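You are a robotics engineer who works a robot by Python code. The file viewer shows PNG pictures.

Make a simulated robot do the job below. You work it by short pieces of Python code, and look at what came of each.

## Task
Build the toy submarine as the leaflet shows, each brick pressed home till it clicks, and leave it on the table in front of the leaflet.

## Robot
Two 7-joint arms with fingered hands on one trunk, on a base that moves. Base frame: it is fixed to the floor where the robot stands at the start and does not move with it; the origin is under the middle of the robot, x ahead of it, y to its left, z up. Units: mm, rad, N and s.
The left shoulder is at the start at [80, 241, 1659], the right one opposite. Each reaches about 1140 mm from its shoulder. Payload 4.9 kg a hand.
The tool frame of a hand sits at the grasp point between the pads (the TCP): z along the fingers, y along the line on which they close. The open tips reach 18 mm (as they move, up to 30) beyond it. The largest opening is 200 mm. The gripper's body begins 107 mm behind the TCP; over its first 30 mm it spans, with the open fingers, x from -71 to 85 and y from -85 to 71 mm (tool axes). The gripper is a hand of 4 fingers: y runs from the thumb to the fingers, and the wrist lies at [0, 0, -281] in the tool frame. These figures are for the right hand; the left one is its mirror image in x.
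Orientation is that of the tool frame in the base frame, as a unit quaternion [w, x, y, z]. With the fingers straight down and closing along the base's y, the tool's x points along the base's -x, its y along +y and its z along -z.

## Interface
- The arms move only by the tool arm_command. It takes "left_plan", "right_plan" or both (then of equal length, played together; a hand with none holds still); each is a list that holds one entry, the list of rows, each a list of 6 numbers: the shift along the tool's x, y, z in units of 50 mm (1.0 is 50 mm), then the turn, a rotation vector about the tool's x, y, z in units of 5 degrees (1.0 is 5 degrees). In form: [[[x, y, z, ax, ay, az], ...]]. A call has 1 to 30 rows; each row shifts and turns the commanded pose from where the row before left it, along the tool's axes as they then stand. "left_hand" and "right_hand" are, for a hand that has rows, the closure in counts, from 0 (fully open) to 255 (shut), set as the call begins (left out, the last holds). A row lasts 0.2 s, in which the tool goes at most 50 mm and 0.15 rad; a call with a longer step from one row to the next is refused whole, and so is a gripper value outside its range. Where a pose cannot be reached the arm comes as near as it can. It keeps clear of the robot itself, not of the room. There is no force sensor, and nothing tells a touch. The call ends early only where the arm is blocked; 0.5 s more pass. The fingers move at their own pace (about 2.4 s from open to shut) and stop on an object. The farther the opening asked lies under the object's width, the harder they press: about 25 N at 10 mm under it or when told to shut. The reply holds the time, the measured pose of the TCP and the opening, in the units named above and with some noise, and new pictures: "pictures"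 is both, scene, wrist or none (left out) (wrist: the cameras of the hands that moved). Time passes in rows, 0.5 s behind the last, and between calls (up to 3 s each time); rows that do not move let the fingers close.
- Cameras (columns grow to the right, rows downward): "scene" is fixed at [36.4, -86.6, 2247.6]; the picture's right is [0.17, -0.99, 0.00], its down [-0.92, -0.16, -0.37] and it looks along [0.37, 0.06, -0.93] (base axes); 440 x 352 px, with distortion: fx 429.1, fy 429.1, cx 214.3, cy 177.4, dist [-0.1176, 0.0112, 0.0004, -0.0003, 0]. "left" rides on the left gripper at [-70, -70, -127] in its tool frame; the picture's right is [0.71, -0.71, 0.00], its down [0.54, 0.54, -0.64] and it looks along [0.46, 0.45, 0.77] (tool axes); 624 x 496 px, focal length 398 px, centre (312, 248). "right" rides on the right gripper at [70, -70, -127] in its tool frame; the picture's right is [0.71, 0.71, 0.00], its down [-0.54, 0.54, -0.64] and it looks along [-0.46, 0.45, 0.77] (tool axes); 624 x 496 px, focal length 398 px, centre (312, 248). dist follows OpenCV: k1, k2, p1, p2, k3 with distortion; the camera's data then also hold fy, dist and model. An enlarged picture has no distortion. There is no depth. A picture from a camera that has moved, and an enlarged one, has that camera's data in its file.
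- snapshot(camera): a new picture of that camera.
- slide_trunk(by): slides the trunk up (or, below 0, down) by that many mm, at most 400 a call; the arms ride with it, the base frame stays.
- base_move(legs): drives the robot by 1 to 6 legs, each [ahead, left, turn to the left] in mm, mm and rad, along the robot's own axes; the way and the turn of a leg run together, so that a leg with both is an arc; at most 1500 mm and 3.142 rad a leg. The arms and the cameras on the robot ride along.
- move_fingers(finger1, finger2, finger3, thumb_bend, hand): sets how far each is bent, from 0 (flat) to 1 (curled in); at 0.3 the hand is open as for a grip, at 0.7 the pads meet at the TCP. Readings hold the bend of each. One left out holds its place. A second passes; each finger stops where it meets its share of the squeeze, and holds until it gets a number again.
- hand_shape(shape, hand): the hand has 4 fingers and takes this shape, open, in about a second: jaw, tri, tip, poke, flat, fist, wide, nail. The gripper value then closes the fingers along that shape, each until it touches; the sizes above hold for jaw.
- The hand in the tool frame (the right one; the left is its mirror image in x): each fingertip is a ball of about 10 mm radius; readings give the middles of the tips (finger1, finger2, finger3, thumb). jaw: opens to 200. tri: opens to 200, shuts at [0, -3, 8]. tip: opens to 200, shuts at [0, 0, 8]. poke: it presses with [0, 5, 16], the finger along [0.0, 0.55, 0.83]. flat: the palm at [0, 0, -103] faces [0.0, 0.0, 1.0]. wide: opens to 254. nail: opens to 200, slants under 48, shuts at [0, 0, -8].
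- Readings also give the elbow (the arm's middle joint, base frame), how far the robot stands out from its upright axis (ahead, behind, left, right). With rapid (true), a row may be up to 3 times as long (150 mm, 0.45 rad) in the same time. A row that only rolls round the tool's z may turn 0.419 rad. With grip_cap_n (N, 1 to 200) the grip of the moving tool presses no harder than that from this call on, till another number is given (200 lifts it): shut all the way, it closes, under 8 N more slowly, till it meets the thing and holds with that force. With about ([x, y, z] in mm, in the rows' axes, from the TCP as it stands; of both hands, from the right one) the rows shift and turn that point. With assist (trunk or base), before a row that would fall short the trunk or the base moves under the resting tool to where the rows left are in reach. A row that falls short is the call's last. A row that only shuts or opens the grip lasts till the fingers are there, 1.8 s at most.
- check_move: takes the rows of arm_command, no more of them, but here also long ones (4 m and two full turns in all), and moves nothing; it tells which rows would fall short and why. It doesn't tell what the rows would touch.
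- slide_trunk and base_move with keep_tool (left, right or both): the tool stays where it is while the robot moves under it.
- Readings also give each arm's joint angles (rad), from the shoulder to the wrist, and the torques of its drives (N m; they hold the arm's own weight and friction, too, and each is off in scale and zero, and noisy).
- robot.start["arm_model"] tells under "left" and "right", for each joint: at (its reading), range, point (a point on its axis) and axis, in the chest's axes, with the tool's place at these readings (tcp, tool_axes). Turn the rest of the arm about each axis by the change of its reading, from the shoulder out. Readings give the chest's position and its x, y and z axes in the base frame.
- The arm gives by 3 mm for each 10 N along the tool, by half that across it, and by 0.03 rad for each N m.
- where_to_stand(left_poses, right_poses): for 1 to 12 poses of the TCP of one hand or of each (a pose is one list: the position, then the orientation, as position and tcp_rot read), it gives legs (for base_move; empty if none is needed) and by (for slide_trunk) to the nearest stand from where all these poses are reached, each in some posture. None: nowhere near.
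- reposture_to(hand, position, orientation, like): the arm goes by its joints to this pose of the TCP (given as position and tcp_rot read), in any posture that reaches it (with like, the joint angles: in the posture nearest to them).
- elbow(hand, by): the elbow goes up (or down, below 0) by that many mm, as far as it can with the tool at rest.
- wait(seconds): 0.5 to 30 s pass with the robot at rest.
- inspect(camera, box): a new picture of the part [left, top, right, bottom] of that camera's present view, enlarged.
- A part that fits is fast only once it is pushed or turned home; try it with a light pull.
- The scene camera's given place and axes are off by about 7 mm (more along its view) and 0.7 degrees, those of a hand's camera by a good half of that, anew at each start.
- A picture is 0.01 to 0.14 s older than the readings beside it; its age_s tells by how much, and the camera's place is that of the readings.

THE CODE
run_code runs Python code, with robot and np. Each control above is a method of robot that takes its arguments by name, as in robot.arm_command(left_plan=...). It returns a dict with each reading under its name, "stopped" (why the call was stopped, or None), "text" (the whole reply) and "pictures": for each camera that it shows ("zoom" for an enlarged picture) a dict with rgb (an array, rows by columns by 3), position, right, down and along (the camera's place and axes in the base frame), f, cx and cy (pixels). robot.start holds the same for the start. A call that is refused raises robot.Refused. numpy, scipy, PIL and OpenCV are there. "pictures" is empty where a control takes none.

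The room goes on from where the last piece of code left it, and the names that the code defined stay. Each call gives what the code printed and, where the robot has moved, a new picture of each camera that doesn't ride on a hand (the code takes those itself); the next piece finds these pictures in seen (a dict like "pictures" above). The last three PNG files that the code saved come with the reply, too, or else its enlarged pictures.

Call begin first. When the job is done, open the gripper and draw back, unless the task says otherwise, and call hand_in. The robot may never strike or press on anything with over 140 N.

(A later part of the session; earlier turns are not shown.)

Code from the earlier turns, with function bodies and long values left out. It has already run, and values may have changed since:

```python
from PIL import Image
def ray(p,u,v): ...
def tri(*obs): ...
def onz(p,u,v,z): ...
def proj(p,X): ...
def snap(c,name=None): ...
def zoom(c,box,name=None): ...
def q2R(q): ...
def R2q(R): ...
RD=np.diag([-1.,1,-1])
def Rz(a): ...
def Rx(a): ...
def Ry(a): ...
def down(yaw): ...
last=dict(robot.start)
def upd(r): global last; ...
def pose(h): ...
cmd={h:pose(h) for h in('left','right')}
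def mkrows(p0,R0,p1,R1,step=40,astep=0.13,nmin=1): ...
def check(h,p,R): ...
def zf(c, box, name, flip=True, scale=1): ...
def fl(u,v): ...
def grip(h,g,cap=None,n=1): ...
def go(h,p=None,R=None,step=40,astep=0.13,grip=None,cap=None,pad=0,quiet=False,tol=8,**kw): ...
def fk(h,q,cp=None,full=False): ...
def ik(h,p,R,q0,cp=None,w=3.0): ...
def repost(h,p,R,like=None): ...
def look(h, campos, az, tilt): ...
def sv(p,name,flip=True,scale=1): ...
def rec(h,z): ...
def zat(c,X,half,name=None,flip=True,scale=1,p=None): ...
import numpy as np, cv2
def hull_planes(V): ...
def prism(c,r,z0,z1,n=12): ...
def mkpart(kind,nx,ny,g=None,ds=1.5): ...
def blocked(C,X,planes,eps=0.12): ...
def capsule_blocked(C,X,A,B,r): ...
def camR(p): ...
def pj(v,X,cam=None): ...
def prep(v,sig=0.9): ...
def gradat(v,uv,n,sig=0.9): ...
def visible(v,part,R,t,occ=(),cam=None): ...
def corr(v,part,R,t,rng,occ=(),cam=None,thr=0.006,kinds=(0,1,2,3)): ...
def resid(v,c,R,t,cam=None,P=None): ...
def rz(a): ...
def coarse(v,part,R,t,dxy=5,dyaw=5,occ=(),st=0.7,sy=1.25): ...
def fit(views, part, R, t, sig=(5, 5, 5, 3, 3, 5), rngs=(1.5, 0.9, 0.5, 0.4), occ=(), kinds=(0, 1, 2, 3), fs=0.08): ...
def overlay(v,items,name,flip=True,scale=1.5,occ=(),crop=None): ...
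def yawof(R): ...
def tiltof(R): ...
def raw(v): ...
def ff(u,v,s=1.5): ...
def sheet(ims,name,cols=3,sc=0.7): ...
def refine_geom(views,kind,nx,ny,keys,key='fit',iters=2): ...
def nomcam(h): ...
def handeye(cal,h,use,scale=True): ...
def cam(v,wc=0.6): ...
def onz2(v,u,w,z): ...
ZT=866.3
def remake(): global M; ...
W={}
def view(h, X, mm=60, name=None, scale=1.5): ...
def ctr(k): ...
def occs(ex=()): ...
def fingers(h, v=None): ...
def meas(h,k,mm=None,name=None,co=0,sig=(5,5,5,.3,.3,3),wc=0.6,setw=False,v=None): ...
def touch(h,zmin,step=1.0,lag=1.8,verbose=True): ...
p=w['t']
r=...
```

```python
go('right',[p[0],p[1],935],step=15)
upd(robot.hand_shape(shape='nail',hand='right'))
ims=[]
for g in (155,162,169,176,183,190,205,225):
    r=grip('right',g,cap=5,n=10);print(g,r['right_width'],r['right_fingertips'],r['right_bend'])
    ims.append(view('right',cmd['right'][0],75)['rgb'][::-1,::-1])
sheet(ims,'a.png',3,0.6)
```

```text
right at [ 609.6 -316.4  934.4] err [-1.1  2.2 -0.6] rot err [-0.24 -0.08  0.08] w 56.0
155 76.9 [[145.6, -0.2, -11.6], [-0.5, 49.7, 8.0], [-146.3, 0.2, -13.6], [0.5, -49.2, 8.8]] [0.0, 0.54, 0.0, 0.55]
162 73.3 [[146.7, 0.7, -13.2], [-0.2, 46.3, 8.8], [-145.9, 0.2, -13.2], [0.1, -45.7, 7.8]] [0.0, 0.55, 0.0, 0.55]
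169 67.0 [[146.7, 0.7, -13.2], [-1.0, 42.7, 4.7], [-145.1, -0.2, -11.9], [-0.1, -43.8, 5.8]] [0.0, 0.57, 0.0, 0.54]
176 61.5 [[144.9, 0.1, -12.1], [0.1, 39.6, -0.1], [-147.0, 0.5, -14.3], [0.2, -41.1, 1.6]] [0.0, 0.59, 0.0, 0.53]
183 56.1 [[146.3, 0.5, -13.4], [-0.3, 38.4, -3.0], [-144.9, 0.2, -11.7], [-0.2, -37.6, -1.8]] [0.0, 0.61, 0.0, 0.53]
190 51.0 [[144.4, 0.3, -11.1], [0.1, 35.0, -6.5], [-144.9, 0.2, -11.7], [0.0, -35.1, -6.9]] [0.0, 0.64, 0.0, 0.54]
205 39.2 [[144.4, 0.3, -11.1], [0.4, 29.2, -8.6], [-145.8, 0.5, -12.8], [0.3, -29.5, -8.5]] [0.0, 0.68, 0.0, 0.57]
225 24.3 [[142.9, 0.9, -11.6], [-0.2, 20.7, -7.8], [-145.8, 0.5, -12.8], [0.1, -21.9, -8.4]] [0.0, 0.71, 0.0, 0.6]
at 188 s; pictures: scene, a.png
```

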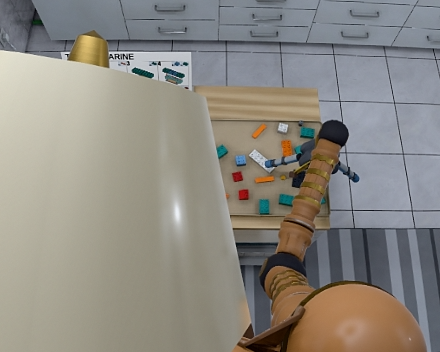

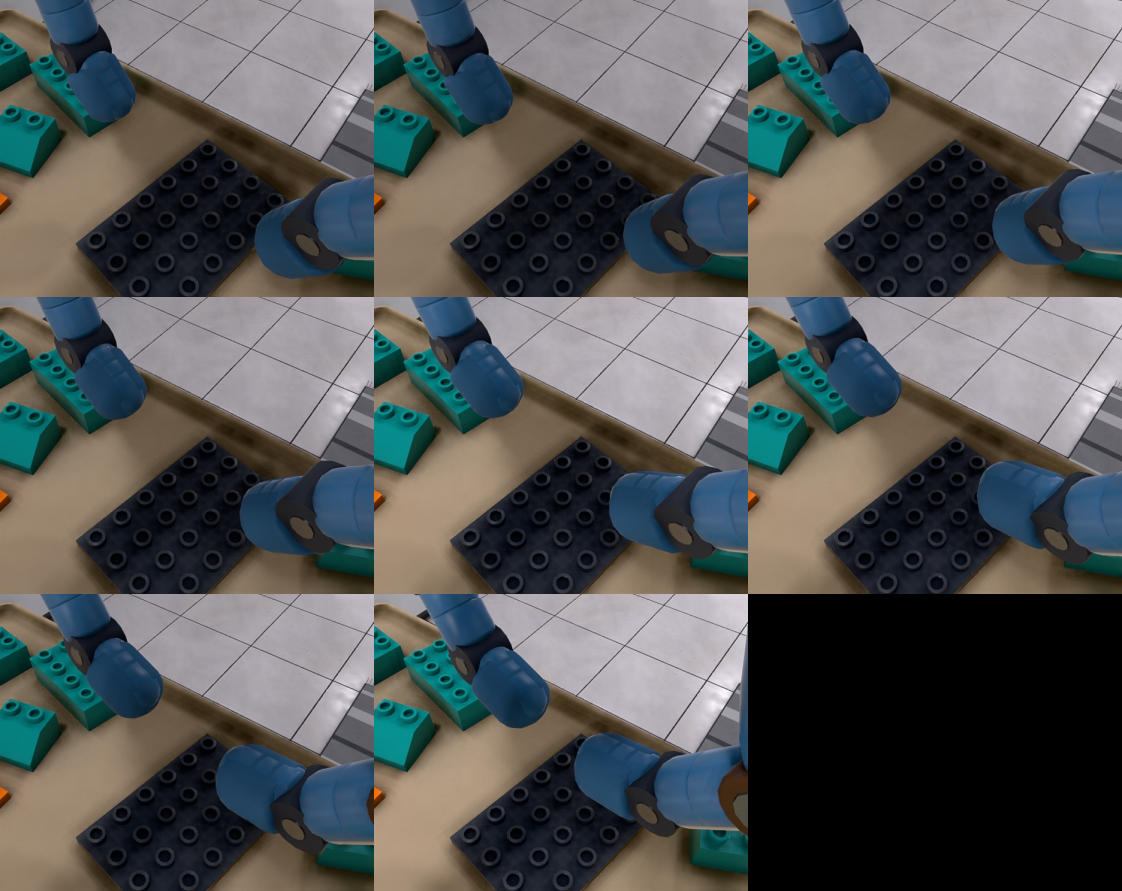

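```python
go('right',[610,-300,980],grip=222)
go('right',[540,150,980],down(-60))
print(last['right_joint angles'])
go('right',[540,150,880],step=20,pad=2);print(last['right_fingertips'])
zc=touch('right',858,step=1.5);print(last['right_fingertips'])
z=view('left',[540,150,875],170,'b.png')
z=view('left',[540,150,870],60,'c.png')
v=view('right',[540,150,868],60,'a.png')
```

```text
right at [ 609.5 -300.1  980. ] err [-0.5 -0.1  0. ] rot err [-0.32 -0.16  0.08] w 25.6
right at [539.8 150.4 980.2] err [-0.2  0.4  0.2] rot err [-0.06 -0.1   0.16] w 25.6
[-0.728, 0.377, 0.073, 1.271, -0.014, -1.658, 0.133]
right at [541.3 149.7 880.4] err [ 1.3 -0.3  0.4] rot err [0.   0.   0.16] w 25.6
[[142.9, 0.9, -11.6], [-0.1, 22.1, -7.7], [-145.8, 0.5, -12.8], [0.1, -22.6, -8.6]]
touch 878.5/879.1 877.0/876.2 875.5/875.9 874.0/873.5 872.5/872.5 871.0/871.6 869.5/869.1 868.0/868.0 866.5/867.5 865.0/865.6 863.5/862.5 862.0/862.0 860.5/861.5 859.0/860.4 858.0/860.4
[[142.9, 0.9, -11.6], [0.8, 22.3, -9.3], [-145.8, 0.3, -13.5], [0.4, -21.6, -9.0]]
at 202 s; pictures: scene, b.png, c.png, a.png
```

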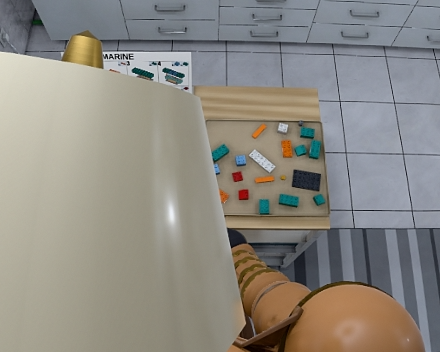

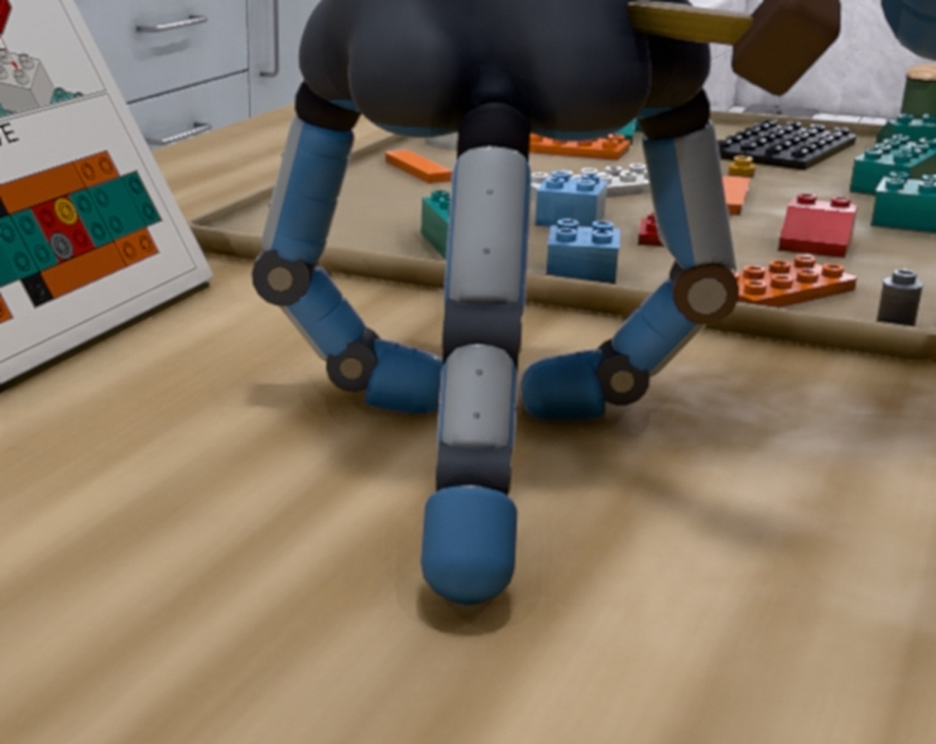

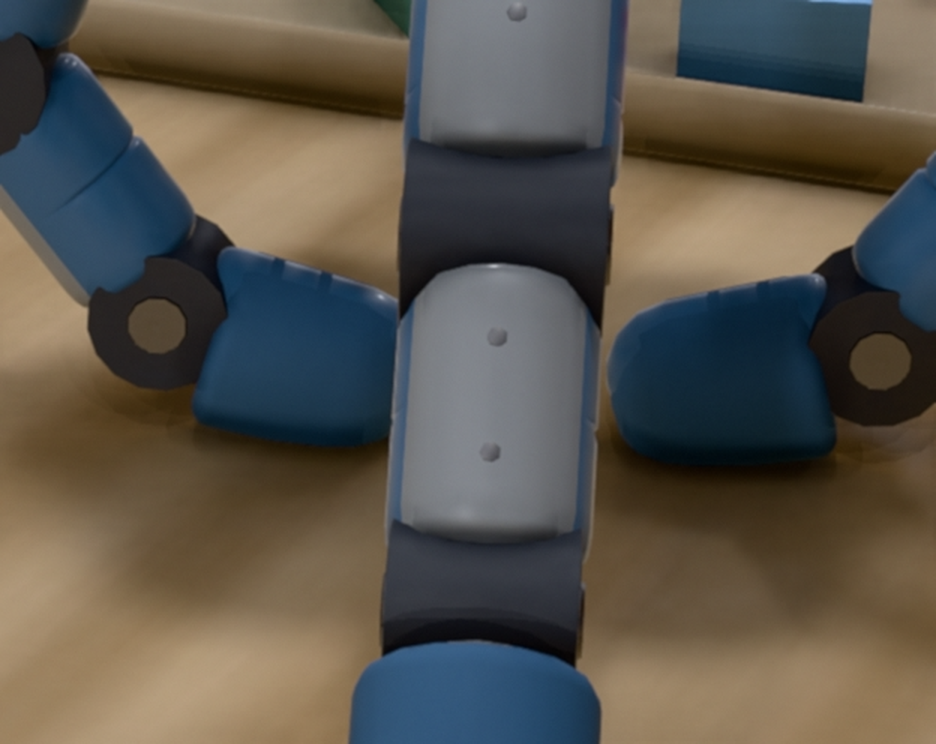

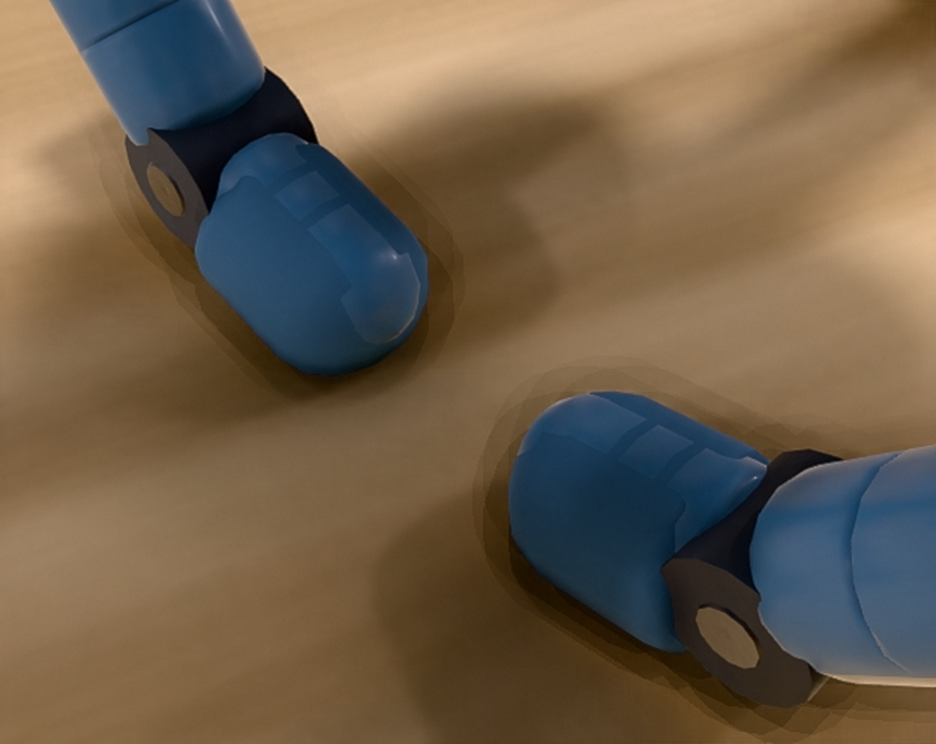

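```python
print(pose('right'),last['right_joint torques'])
go('right',[540,150,930],step=10)
go('right',[590,30,990],down(-100),grip=120,pad=6)
v=meas('right','t24a',co=8,name='a.png');print(W['t24a']['t'],yawof(W['t24a']['R']))
v=meas('right','blueA',co=4);print(W['blueA']['t'],yawof(W['blueA']['R']))
sv(snap('right'),'b.png',True,1.5)
```

```text
(array([540. , 150.2, 860.4]), array([[-0.5 ,  0.86,  0.  ],
       [ 0.86,  0.5 ,  0.  ],
       [ 0.  ,  0.  , -1.  ]])) [-0.63, 25.33, -1.09, 8.92, 0.37, 0.42, 0.07]
right at [538.4 149.7 928.8] err [-1.6 -0.3 -1.2] rot err [ 0.26 -0.02  0.25] w 25.6
right at [589.8  30.6 990.3] err [-0.2  0.6  0.3] rot err [-0.16  0.01  0.02] w 105.8
t24a [648.29  -5.94 866.06] yaw -41.54 tilt [-0.08 -0.06] 398 0.047 [0.16 0.17 0.28]
[643.33  -2.29 866.3 ] -41.81960547425723
blueA [581.22   1.3  867.93] yaw -63.57 tilt [-0.18 -0.07] 240 0.049 [0.1  0.19 0.35]
[580.45  -0.52 866.3 ] -63.76444529543832
at 206 s; pictures: scene, a.png, b.png
```

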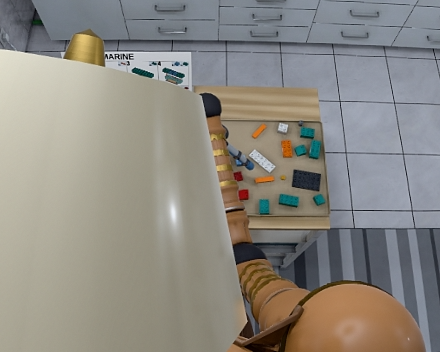

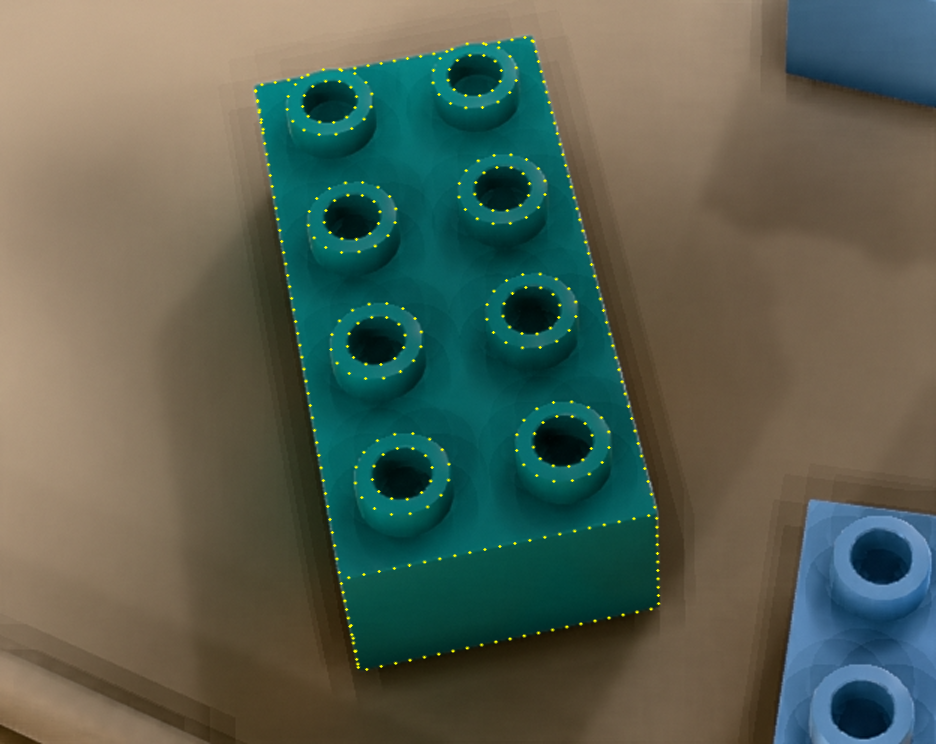

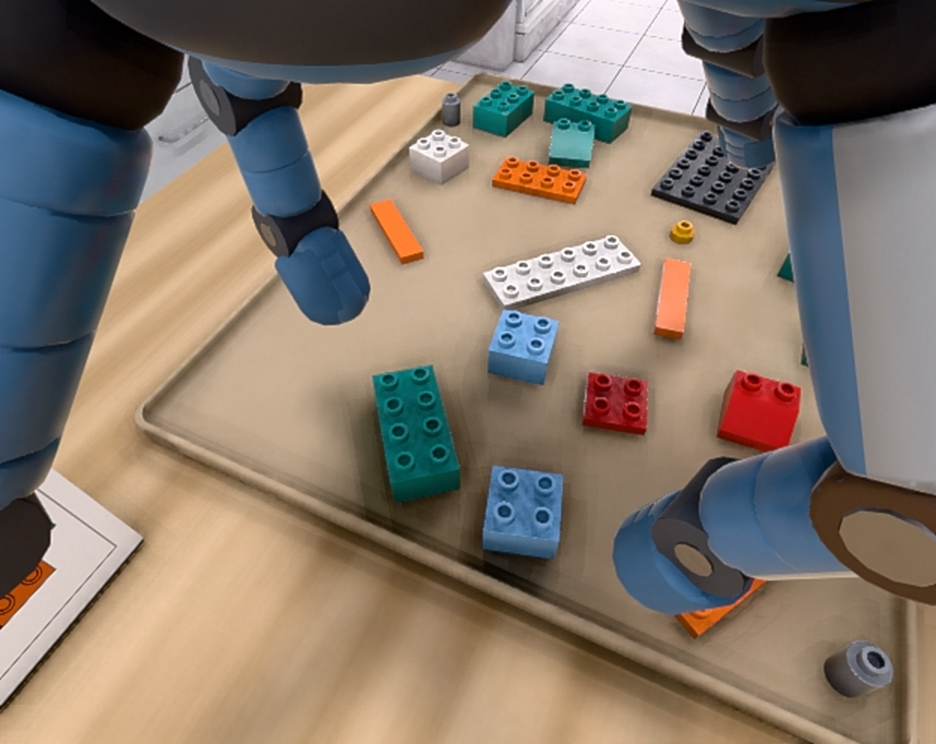

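```python
W['t24a'].update(t=np.array([648.3,-5.9,ZT]),R=rz(-41.5))
OBS=look('left',[262,590,1060],-52,25)
go('left',*OBS)
TRAY=np.array([[421.2,-0.8],[766.7,65.0],[844.1,-346.8],[496.8,-411.4]])
def fing_spheres(shape,w):
    # spheres (tool frame of the right hand): y outward, z, r
    a=w/2
    if shape=='tip': L=[(a+12.5,6,12.5),(a+21,-2,13),(a+29,-10,11),(a+36,-30,11),(min(a+50,max(70,a+30)),-50,12)]
    else: L=[(a+10,-8,10),(a+18,-9,12),(a+27,-10,13),(a+37,-14,10),(a+50,-32,11),(a+58,-48,12)]
    S=[(0,s*y,z,r) for y,z,r in L for s in(1,-1)]
    S+=[(s*x,0,z,r) for x,z,r in[(143,-16,12),(132,-28,13),(120,-42,12)] for s in(1,-1)]
    return np.array(S,float)
def clearance(p,R,shape,w,ex=(),dip=False,verbose=True):
    S=fing_spheres(shape,w)
    if dip:S=np.r_[S,[(128,0,-3,11),(-128,0,-3,11)]]
    X=S[:,:3]@R.T+p;out={}
    for k,o in W.items():
        if k in ex:continue
        m=M[o['ty']];L=(X-o['t'])@o['R'];hh=m['h']+(0 if m['kind']=='tile' else 3)
        d=np.c_[abs(L[:,0])-m['a'],abs(L[:,1])-m['b'],L[:,2]-hh];dd=np.linalg.norm(np.maximum(d,0),axis=1)-S[:,3]
        out[k]=(dd.min(),tuple(S[dd.argmin(),:2].round()))
    for i in range(4):
        A=np.r_[TRAY[i],ZT+5];B=np.r_[TRAY[(i+1)%4],ZT+5];u=(B-A)/np.linalg.norm(B-A);t=np.clip((X-A)@u,0,np.linalg.norm(B-A))
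        dd=np.linalg.norm(X-A-t[:,None]*u,axis=1)-S[:,3]-5;out['rim%d'%i]=(dd.min(),tuple(S[dd.argmin(),:2].round()))
    L=(X-[683,305,860])@rz(10);dd=np.linalg.norm(np.maximum(np.c_[-(L[:,0]*0.85-L[:,2]*0.52),abs(L[:,1])-215,L[:,0]-200],0),axis=1)-S[:,3];out['leaflet']=(dd.min(),tuple(S[dd.argmin(),:2].round()))
    o=sorted(out.items(),key=lambda kv:kv[1][0])
    if verbose:print('  clear:',[(k,round(float(v[0]),1),tuple(int(a) for a in v[1])) for k,v in o[:4]])
    return o[0][1][0]
SITE=np.array([525.,250.])
upd(robot.hand_shape(shape='tip',hand='right'))
go('right',[*SITE,990],down(-80),grip=200)
clearance(np.r_[SITE,876],down(-80),'tip',43)
go('right',[*SITE,886],step=25,pad=2)
zc=touch('right',868,step=1.5)
go('right',[*SITE,930],step=15)
for k in W:
    w=W[k];ty=w['ty'];m=M[ty];sh='nail' if m['h']<10 else 'tip'
    print(k,sh,end='');clearance(w['t']+[0,0,2 if sh=='nail' else 21],down(yawof(w['R'])),sh,m['ny']*16+9,ex=[k],dip=False)
```

```text
left at [351.  476.4 986.9] err [ 0.7 -0.6  0.2] rot err [-0.13 -0.17  0.08] w 253.4
right at [523.  249.8 988.5] err [-2.  -0.2 -1.5] rot err [-0.25  0.06 -0.18] w 110.0
  clear: [('rim0', 69.5, (-143, 0)), ('blueA', 84.5, (-143, 0)), ('leaflet', 100.0, (0, 50)), ('t24a', 106.5, (-143, 0))]
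right at [524.6 249.6 886.4] err [-0.4 -0.4  0.4] rot err [ 0.09 -0.07 -0.18] w 44.5
touch 884.5/884.0 883.0/881.3 881.5/881.0 880.0/879.4 878.5/879.2 877.0/879.1
right at [524.1 250.4 929.3] err [-0.9  0.4 -0.7] rot err [ 0.09 -0.07 -0.18] w 42.7
t24a tip  clear: [('rim0', 10.5, (0, 42)), ('blueB', 19.0, (0, -50)), ('blueA', 21.4, (0, -33)), ('tileA', 22.0, (-143, 0))]
blueA tip  clear: [('t24a', -6.0, (0, 42)), ('rim0', 5.5, (0, 33)), ('oplA', 11.4, (0, -42)), ('wpl', 15.9, (-143, 0))]
blueB tip  clear: [('redpl', -4.3, (0, -33)), ('oplB', 17.3, (-143, 0)), ('t24a', 20.9, (0, 42)), ('rim0', 20.9, (143, 0))]
oplA nail  clear: [('grayB', -10.0, (0, -58)), ('rim3', -3.2, (-143, 0)), ('rim0', 3.0, (0, -48)), ('t23b', 4.2, (-143, 0))]
redpl nail  clear: [('slR', -10.0, (0, -58)), ('blueB', -6.0, (0, 48)), ('wpl', 1.0, (-143, 0)), ('rim0', 13.1, (132, 0))]
wpl nail  clear: [('base', -1.8, (-143, 0)), ('tileB', 17.7, (0, -58)), ('blueB', 18.8, (0, -48)), ('yel', 22.5, (-132, 0))]
tileA nail  clear: [('blueB', -4.2, (143, 0)), ('rim1', -0.8, (0, 40)), ('t24a', 16.5, (132, 0)), ('oplB', 29.6, (0, -62))]
tileB nail  clear: [('wpl', -6.8, (0, 40)), ('base', -3.3, (-143, 0)), ('t23b', 7.6, (0, -62)), ('oplA', 12.2, (143, 0))]
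w22 tip  clear: [('rim1', -7.5, (0, 33)), ('oplB', 2.3, (0, -33)), ('t24b', 9.5, (-143, 0)), ('rim2', 15.6, (-143, 0))]
grayA tip  clear: [('rim1', -5.9, (0, 25)), ('t23a', 4.3, (0, -34)), ('slA', 10.3, (143, 0)), ('w22', 10.8, (0, 34))]
grayB tip  clear: [('rim0', -6.5, (0, 25)), ('rim3', 0.8, (0, -25)), ('blueA', 2.9, (-143, 0)), ('oplA', 19.3, (0, -34))]
yel nail  clear: [('base', -10.3, (0, -40)), ('tileB', -6.2, (0, 40)), ('oplB', -3.4, (-143, 0)), ('rim3', -2.8, (143, 0))]
t23a tip  clear: [('rim1', 1.1, (0, 33)), ('slA', 1.4, (0, -42)), ('t24b', 3.1, (0, -42)), ('grayA', 3.3, (0, 42))]
oplB nail  clear: [('slA', -13.0, (0, 48)), ('base', -2.4, (-143, 0)), ('t24b', 6.7, (0, 70)), ('rim1', 16.2, (132, 0))]
t24b tip  clear: [('slA', -12.2, (0, -42)), ('rim2', -7.4, (0, 33)), ('base', 15.7, (-143, 0)), ('rim1', 24.7, (143, 0))]
t23b tip  clear: [('t24c', 3.3, (0, 42)), ('rim3', 11.3, (0, 33)), ('wpl', 15.7, (143, 0)), ('slR', 16.1, (0, -42))]
t24c tip  clear: [('rim3', 2.5, (0, -42)), ('slR', 2.8, (143, 0)), ('base', 8.1, (0, 42)), ('rim2', 15.1, (-143, 0))]
slA tip  clear: [('t23a', 7.0, (0, -42)), ('t24b', 10.2, (0, 33)), ('oplB', 13.3, (0, -33)), ('wpl', 15.6, (-143, 0))]
slR tip  clear: [('t24c', 3.5, (143, 0)), ('redpl', 5.7, (0, -42)), ('rim3', 15.5, (0, 42)), ('rim0', 18.1, (-143, 0))]
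slB tip  clear: [('base', -3.7, (0, 33)), ('rim2', 3.0, (0, -33)), ('rim3', 7.4, (0, -42)), ('t24c', 32.0, (132, 0))]
base nail  clear: [('wpl', 0.1, (-143, 0)), ('t24b', 0.7, (0, -86)), ('slA', 7.6, (0, -86)), ('tileB', 8.9, (-143, 0))]
at 218 s; pictures: scene
```

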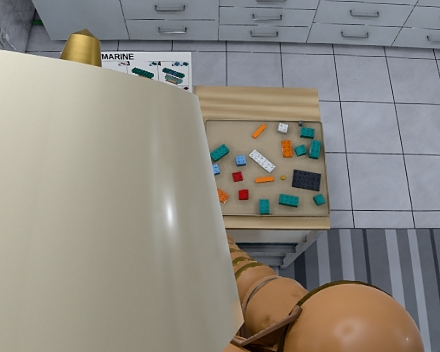

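```python
ZB=861.1
def fing_spheres(shape,w):
    a=w/2
    if shape=='tip': L=[(a+12,6,12),(a+21,-2,12.5),(a+29,-10,10.5),(a+36,-30,11),(min(a+50,max(70,a+30)),-50,12)]
    else: L=[(a+9,-9,9),(a+20,-11.5,11.5),(a+24.5,-5.5,5.5),(a+34.6,-14,10),(a+45,-27,10.5),(a+56,-42,12)]
    S=[(0,s*y,z,r) for y,z,r in L for s in(1,-1)]
    S+=[(s*x,0,z,r) for x,z,r in[(143,-17,12),(132,-28,13),(120,-42,12)] for s in(1,-1)]
    return np.array(S,float)
from matplotlib.path import Path as MPath
def floorclear(p,R,shape,w):
    S=fing_spheres(shape,w)[-6:];X=S[:,:3]@R.T+p
    zf=np.where(MPath(TRAY).contains_points(X[:,:2]),ZT,ZB);return (X[:,2]-S[:,3]-zf).min()
def search(k,shape,offs=(0,),tilts=(0,),dy=(0,),quarter=(0,),top=4,extra=9,hz=None):
    w=W[k];m=M[w['ty']];res=[];hz=hz if hz is not None else (0.3 if shape=='nail' else 21)
    for q in quarter:
      for o in offs:
        for tl in tilts:
          for d in dy:
            R=down(yawof(w['R'])+q+d)@Ry(tl);p=w['t']+rz(yawof(w['R'])+q)@[o,0,hz];wd=(m['ny'] if q%180==0 else m['nx'])*16+extra
            c=min(clearance(p,R,shape,wd,ex=[k],verbose=False),floorclear(p,R,shape,wd)+2)
            res.append((min(c,8)-0.08*abs(o)-0.3*abs(tl)-0.5*abs(d),c,q,o,tl,d,p,R,wd))
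    res.sort(key=lambda r:-r[0])
    for r in res[:top]:print(k,'c %.1f q %s off %s tilt %s dyaw %s'%r[1:6],end='');clearance(r[6],r[7],shape,r[8],ex=[k])
    return res[0]
def j7(p,yaw):  # rough joint 7 of the right arm
    az=np.degrees(np.arctan2(p[1]+241,p[0]-80));return np.radians(az-yaw)-1.75
go('right',[620,0,990],down(-80))
go('right',[750,-130,950],down(-30.4),grip=120,pad=3);print(last['right_joint angles'],j7([750,-130],-30.4))
v=meas('right','tileA',co=4,name='a.png',sig=(5,5,.3,.1,.1,3),setw=True)
v=meas('right','blueB',co=4,sig=(5,5,.3,.1,.1,3))
r=search('tileA','nail',offs=range(-15,16,5),tilts=range(-4,5,1))
r=search('tileB','nail',offs=range(-15,16,5),tilts=range(-4,5,1))
```

```text
Traceback (most recent call last):
  File "code42", line 10, in <module>
    from matplotlib.path import Path as MPath
ModuleNotFoundError: No module named 'matplotlib'
at 218 s; pictures: none, as the robot has not moved
```

```python
def intray(X): return np.array([cv2.pointPolygonTest(TRAY.astype(np.float32),(float(x[0]),float(x[1])),False)>0 for x in X])
def floorclear(p,R,shape,w):
    S=fing_spheres(shape,w)[-6:];X=S[:,:3]@R.T+p
    zf=np.where(intray(X),ZT,ZB);return (X[:,2]-S[:,3]-zf).min()
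def search(k,shape,offs=(0,),tilts=(0,),dy=(0,),quarter=(0,),top=4,extra=9,hz=None):
    w=W[k];m=M[w['ty']];res=[];hz=hz if hz is not None else (0.3 if shape=='nail' else 21)
    for q in quarter:
      for o in offs:
        for tl in tilts:
          for d in dy:
            R=down(yawof(w['R'])+q+d)@Ry(tl);p=w['t']+rz(yawof(w['R'])+q)@[o,0,hz];wd=(m['ny'] if q%180==0 else m['nx'])*16+extra
            c=min(clearance(p,R,shape,wd,ex=[k],verbose=False),floorclear(p,R,shape,wd)+2)
            res.append((min(c,8)-0.08*abs(o)-0.3*abs(tl)-0.5*abs(d),c,q,o,tl,d,p,R,wd))
    res.sort(key=lambda r:-r[0])
    for r in res[:top]:print(k,'c %.1f q %s off %s tilt %s dyaw %s'%r[1:6],end='');clearance(r[6],r[7],shape,r[8],ex=[k])
    return res[0]
def j7(p,yaw):  # rough joint 7 of the right arm
    az=np.degrees(np.arctan2(p[1]+241,p[0]-80));return np.radians(az-yaw)-1.75
go('right',[620,0,990],down(-80))
go('right',[750,-130,950],down(-30.4),grip=120,pad=3);print(last['right_joint angles'],j7([750,-130],-30.4))
v=meas('right','tileA',co=4,name='a.png',sig=(5,5,.3,.1,.1,3),setw=True)
r=search('tileA','nail',offs=range(-15,16,5),tilts=range(-4,5,1))
r=search('tileB','nail',offs=range(-15,16,5),tilts=range(-4,5,1))
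sv(snap('right'),'b.png',True,1.5)
```

```text
right at [620.   -0.7 991. ] err [ 0.  -0.7  1. ] rot err [ 0.24  0.1  -0.02] w 42.2
right at [ 748.9 -127.7  949.9] err [-1.1  2.3 -0.1] rot err [0.   0.   0.02] w 104.6
[-0.208, 0.63, 0.11, 0.784, -0.061, -1.424, -0.913] -1.0552395182264682
tileA [ 763.73 -130.35  866.55] yaw -30.50 tilt [ 0.   -0.02] 165 0.038 [0.13 0.05 0.25]
tileA c 2.7 q 0 off -15 tilt 3 dyaw 0  clear: [('blueB', 2.7, (132, 0)), ('rim1', 6.0, (0, 47)), ('t24a', 18.7, (132, 0)), ('oplB', 36.9, (0, -68))]
tileA c 2.7 q 0 off -15 tilt 4 dyaw 0  clear: [('blueB', 4.4, (132, 0)), ('rim1', 5.9, (0, 47)), ('t24a', 19.4, (143, 0)), ('oplB', 36.5, (0, -68))]
tileA c 2.1 q 0 off -10 tilt 4 dyaw 0  clear: [('blueB', 2.1, (143, 0)), ('rim1', 2.6, (0, 47)), ('t24a', 18.4, (143, 0)), ('oplB', 33.9, (0, -58))]
tileA c 1.2 q 0 off -10 tilt 3 dyaw 0  clear: [('blueB', 1.2, (132, 0)), ('rim1', 2.8, (0, 47)), ('t24a', 17.8, (132, 0)), ('oplB', 34.2, (0, -58))]
tileB c 1.0 q 0 off -15 tilt -2 dyaw 0  clear: [('base', 1.0, (-143, 0)), ('oplA', 1.0, (143, 0)), ('wpl', 3.6, (0, 47)), ('t23b', 7.3, (0, -58))]
tileB c 0.1 q 0 off -10 tilt -2 dyaw 0  clear: [('wpl', 0.1, (0, 47)), ('base', 1.0, (-143, 0)), ('oplA', 4.2, (143, 0)), ('t23b', 7.9, (0, -58))]
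tileB c -0.2 q 0 off -10 tilt -3 dyaw 0  clear: [('wpl', 0.2, (0, 47)), ('base', 3.5, (-143, 0)), ('oplA', 3.8, (143, 0)), ('t23b', 7.9, (0, -58))]
tileB c -0.2 q 0 off -15 tilt -3 dyaw 0  clear: [('oplA', 0.6, (143, 0)), ('base', 3.5, (-143, 0)), ('wpl', 3.7, (0, 47)), ('t23b', 7.2, (0, -58))]
at 222 s; pictures: scene, a.png, b.png
```

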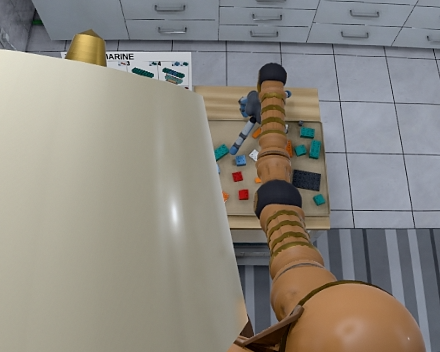

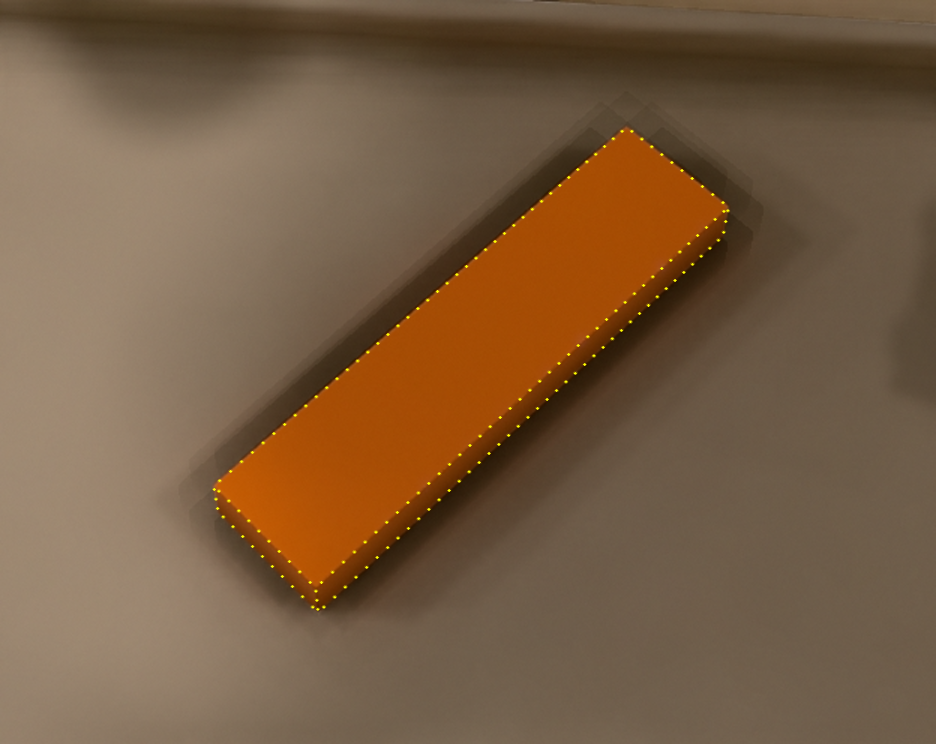

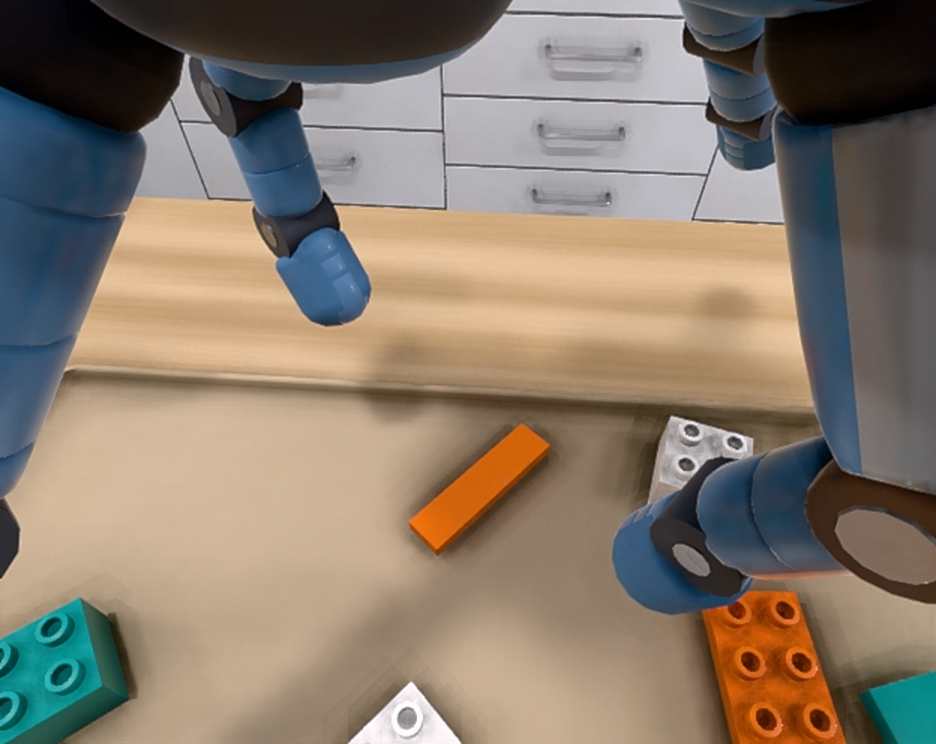

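```python
def rect(k,t=None,yaw=None,grow=0):
    w=W[k];m=M[w['ty']];t=w['t'] if t is None else t;yaw=yawof(w['R']) if yaw is None else yaw
    return (np.array([[-1,-1],[1,-1],[1,1],[-1,1]])*[m['a']+grow,m['b']+grow])@rz(yaw)[:2,:2].T+np.array(t[:2])
def partfree(k,t,yaw,margin=3):
    A=rect(k,t,yaw,margin).astype(np.float32)
    if min(cv2.pointPolygonTest(TRAY.astype(np.float32),(float(x[0]),float(x[1])),True) for x in A)<6:return False
    for k2 in W:
        if k2!=k and np.linalg.norm(W[k2]['t'][:2]-t[:2])<120 and cv2.intersectConvexConvex(A,rect(k2).astype(np.float32))[0]>0:return False
    return True
def station(k,shape='nail',rad=50,dyaw=60,need=6,top=5,st=10,sy=10,quarter=0):
    w=W[k];m=M[w['ty']];y0=yawof(w['R']);C=[]
    for dx in np.arange(-rad,rad+1,st):
        for dy in np.arange(-rad,rad+1,st):
            for da in np.arange(-dyaw,dyaw+1,sy):C.append((np.hypot(dx,dy)+0.6*abs(da),dx,dy,da))
    C.sort();out=[]
    for c,dx,dy,da in C:
        t=w['t']+[dx,dy,0]
        if not partfree(k,t,y0+da):continue
        if clearance(t+[0,0,0.3 if shape=='nail' else 21],down(y0+da+quarter),shape,(m['ny'] if quarter==0 else m['nx'])*16+9,ex=[k],dip=True,verbose=False)<need:continue
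        if not all(partfree(k,w['t']+np.array([dx,dy,0])*s,y0+da*s,2) for s in np.linspace(0.1,1,10)):continue
        out.append((t,y0+da));print(k,dx,dy,da,end='');clearance(t+[0,0,0.3 if shape=='nail' else 21],down(y0+da+quarter),shape,m['ny']*16+9,ex=[k],dip=True)
        if len(out)>=top:break
    return out
def topview(name,hand=None,box=(380,-450,900,330),s=1.6):
    x0,y0,x1,y1=box;im=np.full((int((x1-x0)*s),int((y1-y0)*s),3),255,np.uint8)
    f=lambda P:np.c_[(y1-np.atleast_2d(P)[:,1])*s,(x1-np.atleast_2d(P)[:,0])*s].astype(np.int32)
    cv2.polylines(im,[f(TRAY)],True,(150,120,60),3)
    for k in W:
        cv2.fillPoly(im,[f(rect(k))],(0,160,160) if M[W[k]['ty']]['h']>10 else (255,170,80));cv2.putText(im,k,tuple(int(a) for a in f(W[k]['t'])[0]-[20,0]),0,0.5,(0,0,0),1)
    for x in range(400,901,100):cv2.putText(im,str(x),(0,int((x1-x)*s)),0,0.5,(0,0,0),1)
    for y in range(-400,301,100):cv2.putText(im,str(y),(int((y1-y)*s),12),0,0.5,(0,0,0),1)
    if hand:
        p,R,sh,w=hand;S=fing_spheres(sh,w)
        for X,r in zip(S[:,:3]@R.T+p,S[:,3]):cv2.circle(im,tuple(int(a) for a in f(X)[0]),int(r*s),(0,0,255),1)
    Image.fromarray(im).save(name)
o=station('tileA');o2=station('tileB')
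topview('a.png',(o[0][0],down(o[0][1]),'nail',25))
```

```text
tileA -10 0 30  clear: [('wpl', 7.8, (128, 0)), ('w22', 9.1, (0, -58)), ('blueB', 13.1, (132, 0)), ('tileB', 23.9, (143, 0))]
tileA -20 20 0  clear: [('blueB', 9.7, (128, 0)), ('rim1', 10.8, (0, 47)), ('t24a', 12.3, (132, 0)), ('blueA', 23.6, (143, 0))]
tileA -10 -20 20  clear: [('wpl', 7.1, (128, 0)), ('oplB', 9.2, (0, -47)), ('blueB', 10.3, (132, 0)), ('w22', 14.6, (0, -32))]
tileA -30 20 0  clear: [('blueB', 12.9, (128, 0)), ('rim1', 15.6, (-128, 0)), ('t24a', 18.8, (132, 0)), ('blueA', 19.0, (143, 0))]
tileA -20 0 30  clear: [('blueB', 15.2, (132, 0)), ('tileB', 15.8, (143, 0)), ('wpl', 16.3, (128, 0)), ('w22', 18.5, (0, -58))]
tileB -20 10 30  clear: [('oplB', 6.2, (-143, 0)), ('rim3', 7.3, (143, 0)), ('t23b', 7.9, (0, -58)), ('oplA', 12.8, (143, 0))]
at 222 s; pictures: a.png
```

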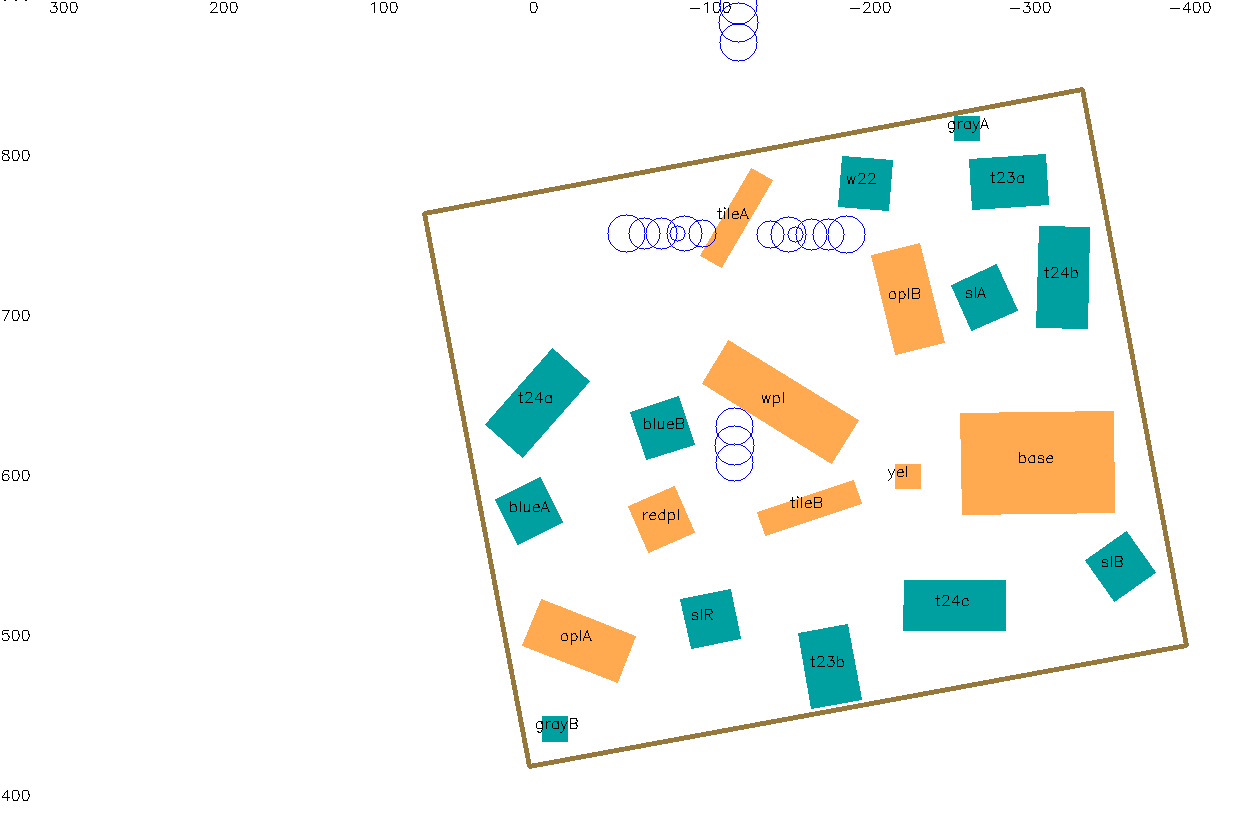

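```python
def g4w(w): return int(round(np.clip(255*(1-w/200.),0,255)))
def shape(h,s):
    if last[h+'_shape']!=s: upd(robot.hand_shape(shape=s,hand=h))
def bestyaw(p,yaws,h='right'):
    c=[y+360*n for y in yaws for n in(-1,0,1)];return min(c,key=lambda y:abs(j7(p,y)))
def curyaw(h='right'):
    # present yaw, unwrapped so that it agrees with joint 7
    p,R=cmd[h];y=yawof(R@RD);return min([y-360,y,y+360],key=lambda a:abs(j7(p,a)-last[h+'_joint angles'][6]))
def goyaw(p,yaw,Rx_=np.eye(3),h='right',**kw):
    # go with the turn made the way that joint 7 allows
    y0=curyaw(h);p0=cmd[h][0];p=np.array(p,float);assert abs(j7(p,yaw))<2.85,('j7',j7(p,yaw))
    n=int(abs(yaw-y0)//120)+1
    for i in range(1,n):
        r=go(h,p0+(p-p0)*i/n,down(y0+(yaw-y0)*i/n),quiet=True,**{k:v for k,v in kw.items() if k in('grip','cap','step','astep')});assert r['ok']
    r=go(h,p,down(yaw)@Rx_,**kw);assert r['ok'];return r
def drag(k,t1,yaw1,sep=40,along=0,press=2.5,top=None,off=(0,0),hy=None):
    # two fingertips on top of the part, on its long axis (along=0) or across (along=90)
    w=W[k];m=M[w['ty']];y0=yawof(w['R']);t0=w['t'].copy();top=top if top is not None else m['h']
    hy=hy if hy is not None else bestyaw(t0,[y0+along+90,y0+along-90]);zc=t0[2]+top+18;o=np.r_[off,0]
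    shape('right','tip');p0=t0+rz(y0)@o;p1=np.array(t1)+rz(yaw1)@o
    goyaw([p0[0],p0[1],max(940,cmd['right'][0][2])],hy,grip=g4w(sep-20),cap=8,pad=2,quiet=True)
    for s in(0,.5,1):clearance(np.r_[(p0+(p1-p0)*s)[:2],zc],down(hy+(yaw1-y0)*s),'tip',sep-20,ex=[k])
    go('right',[p0[0],p0[1],zc+6],step=20,pad=3,quiet=True)
    zm=touch('right',zc-5,step=1.5,lag=press-0.5);go('right',[p0[0],p0[1],zm-press],quiet=True)
    go('right',[p1[0],p1[1],zm-press],down(hy+yaw1-y0),step=5,astep=0.05,pad=1)
    go('right',[p1[0],p1[1],945],step=15,pad=1,quiet=True)
    w['t']=np.array([t1[0],t1[1],t0[2]]);w['R']=rz(yaw1)
FLAT=(5,5,.3,.1,.1,3)
drag('tileA',W['tileA']['t']+[-26,20,0],-30.5)
v=meas('right','tileA',co=6,name='a.png',sig=FLAT,setw=True)
r=search('tileA','nail')
```

```text
clear: [('rim1', 9.2, (0, 31)), ('slA', 17.7, (-143, 0)), ('oplB', 20.3, (-143, 0)), ('w22', 37.3, (0, 39))]
  clear: [('rim1', 16.8, (0, 31)), ('oplB', 20.5, (-143, 0)), ('slA', 29.7, (-143, 0)), ('wpl', 33.1, (0, -31))]
  clear: [('oplB', 23.2, (-143, 0)), ('rim1', 25.8, (0, 31)), ('wpl', 30.0, (0, -22)), ('base', 42.4, (-143, 0))]
!! ['right hand out of reach, approached as far as the arm can: row 1 (row 1: the arm is stretched; short by 4.0 mm and 0.0 rad)']
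!! off by [15.37 -1.55 12.95]
touch 895.5/895.4 894.0/906.9
right at [ 737.5 -107.7  904.7] err [-0.2  2.6  0.3] rot err [-0.18  1.48 -0.27] w 20.5
tileA [ 743.83 -110.54  866.55] yaw -26.75 tilt [-0.  0.] 30 0.094 [0.27 0.43 0.3 ]
tileA c 5.7 q 0 off 0 tilt 0 dyaw 0  clear: [('blueB', 5.7, (132, 0)), ('rim1', 13.0, (0, 47)), ('t24a', 20.6, (132, 0)), ('redpl', 25.9, (143, 0))]
at 237 s; pictures: scene, a.png
```

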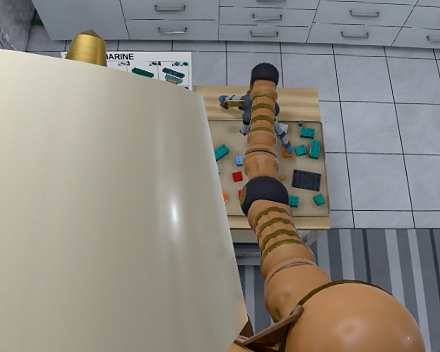

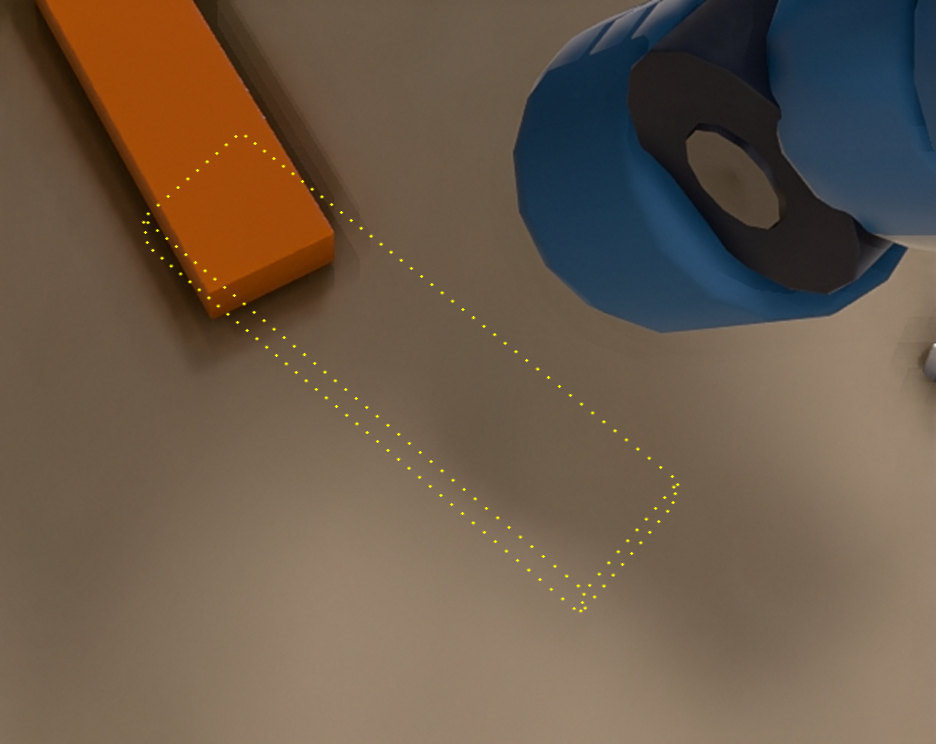

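```python
print(last['right_joint angles'],last['chest position'],pose('right')[0],cmd['right'][0])
go('right',[690,-120,985],down(-75),grip=100,pad=4)
print(last['right_joint angles'],last['chest position'])
p=cam(rec('right',snap('right')))
overlay(p,[(M[w['ty']],w['R'],w['t']) for w in W.values()],'a.png',scale=2)
```

```text
[-0.34, 0.658, 0.367, 0.749, -0.223, -1.426, 0.621] [-28.5, 3.1, 1660.8] [ 738.9 -108.4  945.8] [ 737.73 -110.35  945.  ]
right at [ 692.8 -117.6  988. ] err [2.8 2.4 3. ] rot err [-0.16  1.86 -0.3 ] w 121.1
[-0.349, 0.483, 0.265, 1.133, -0.119, -1.649, -0.148] [-28.8, 3.0, 1661.4]
at 240 s; pictures: scene, a.png
```

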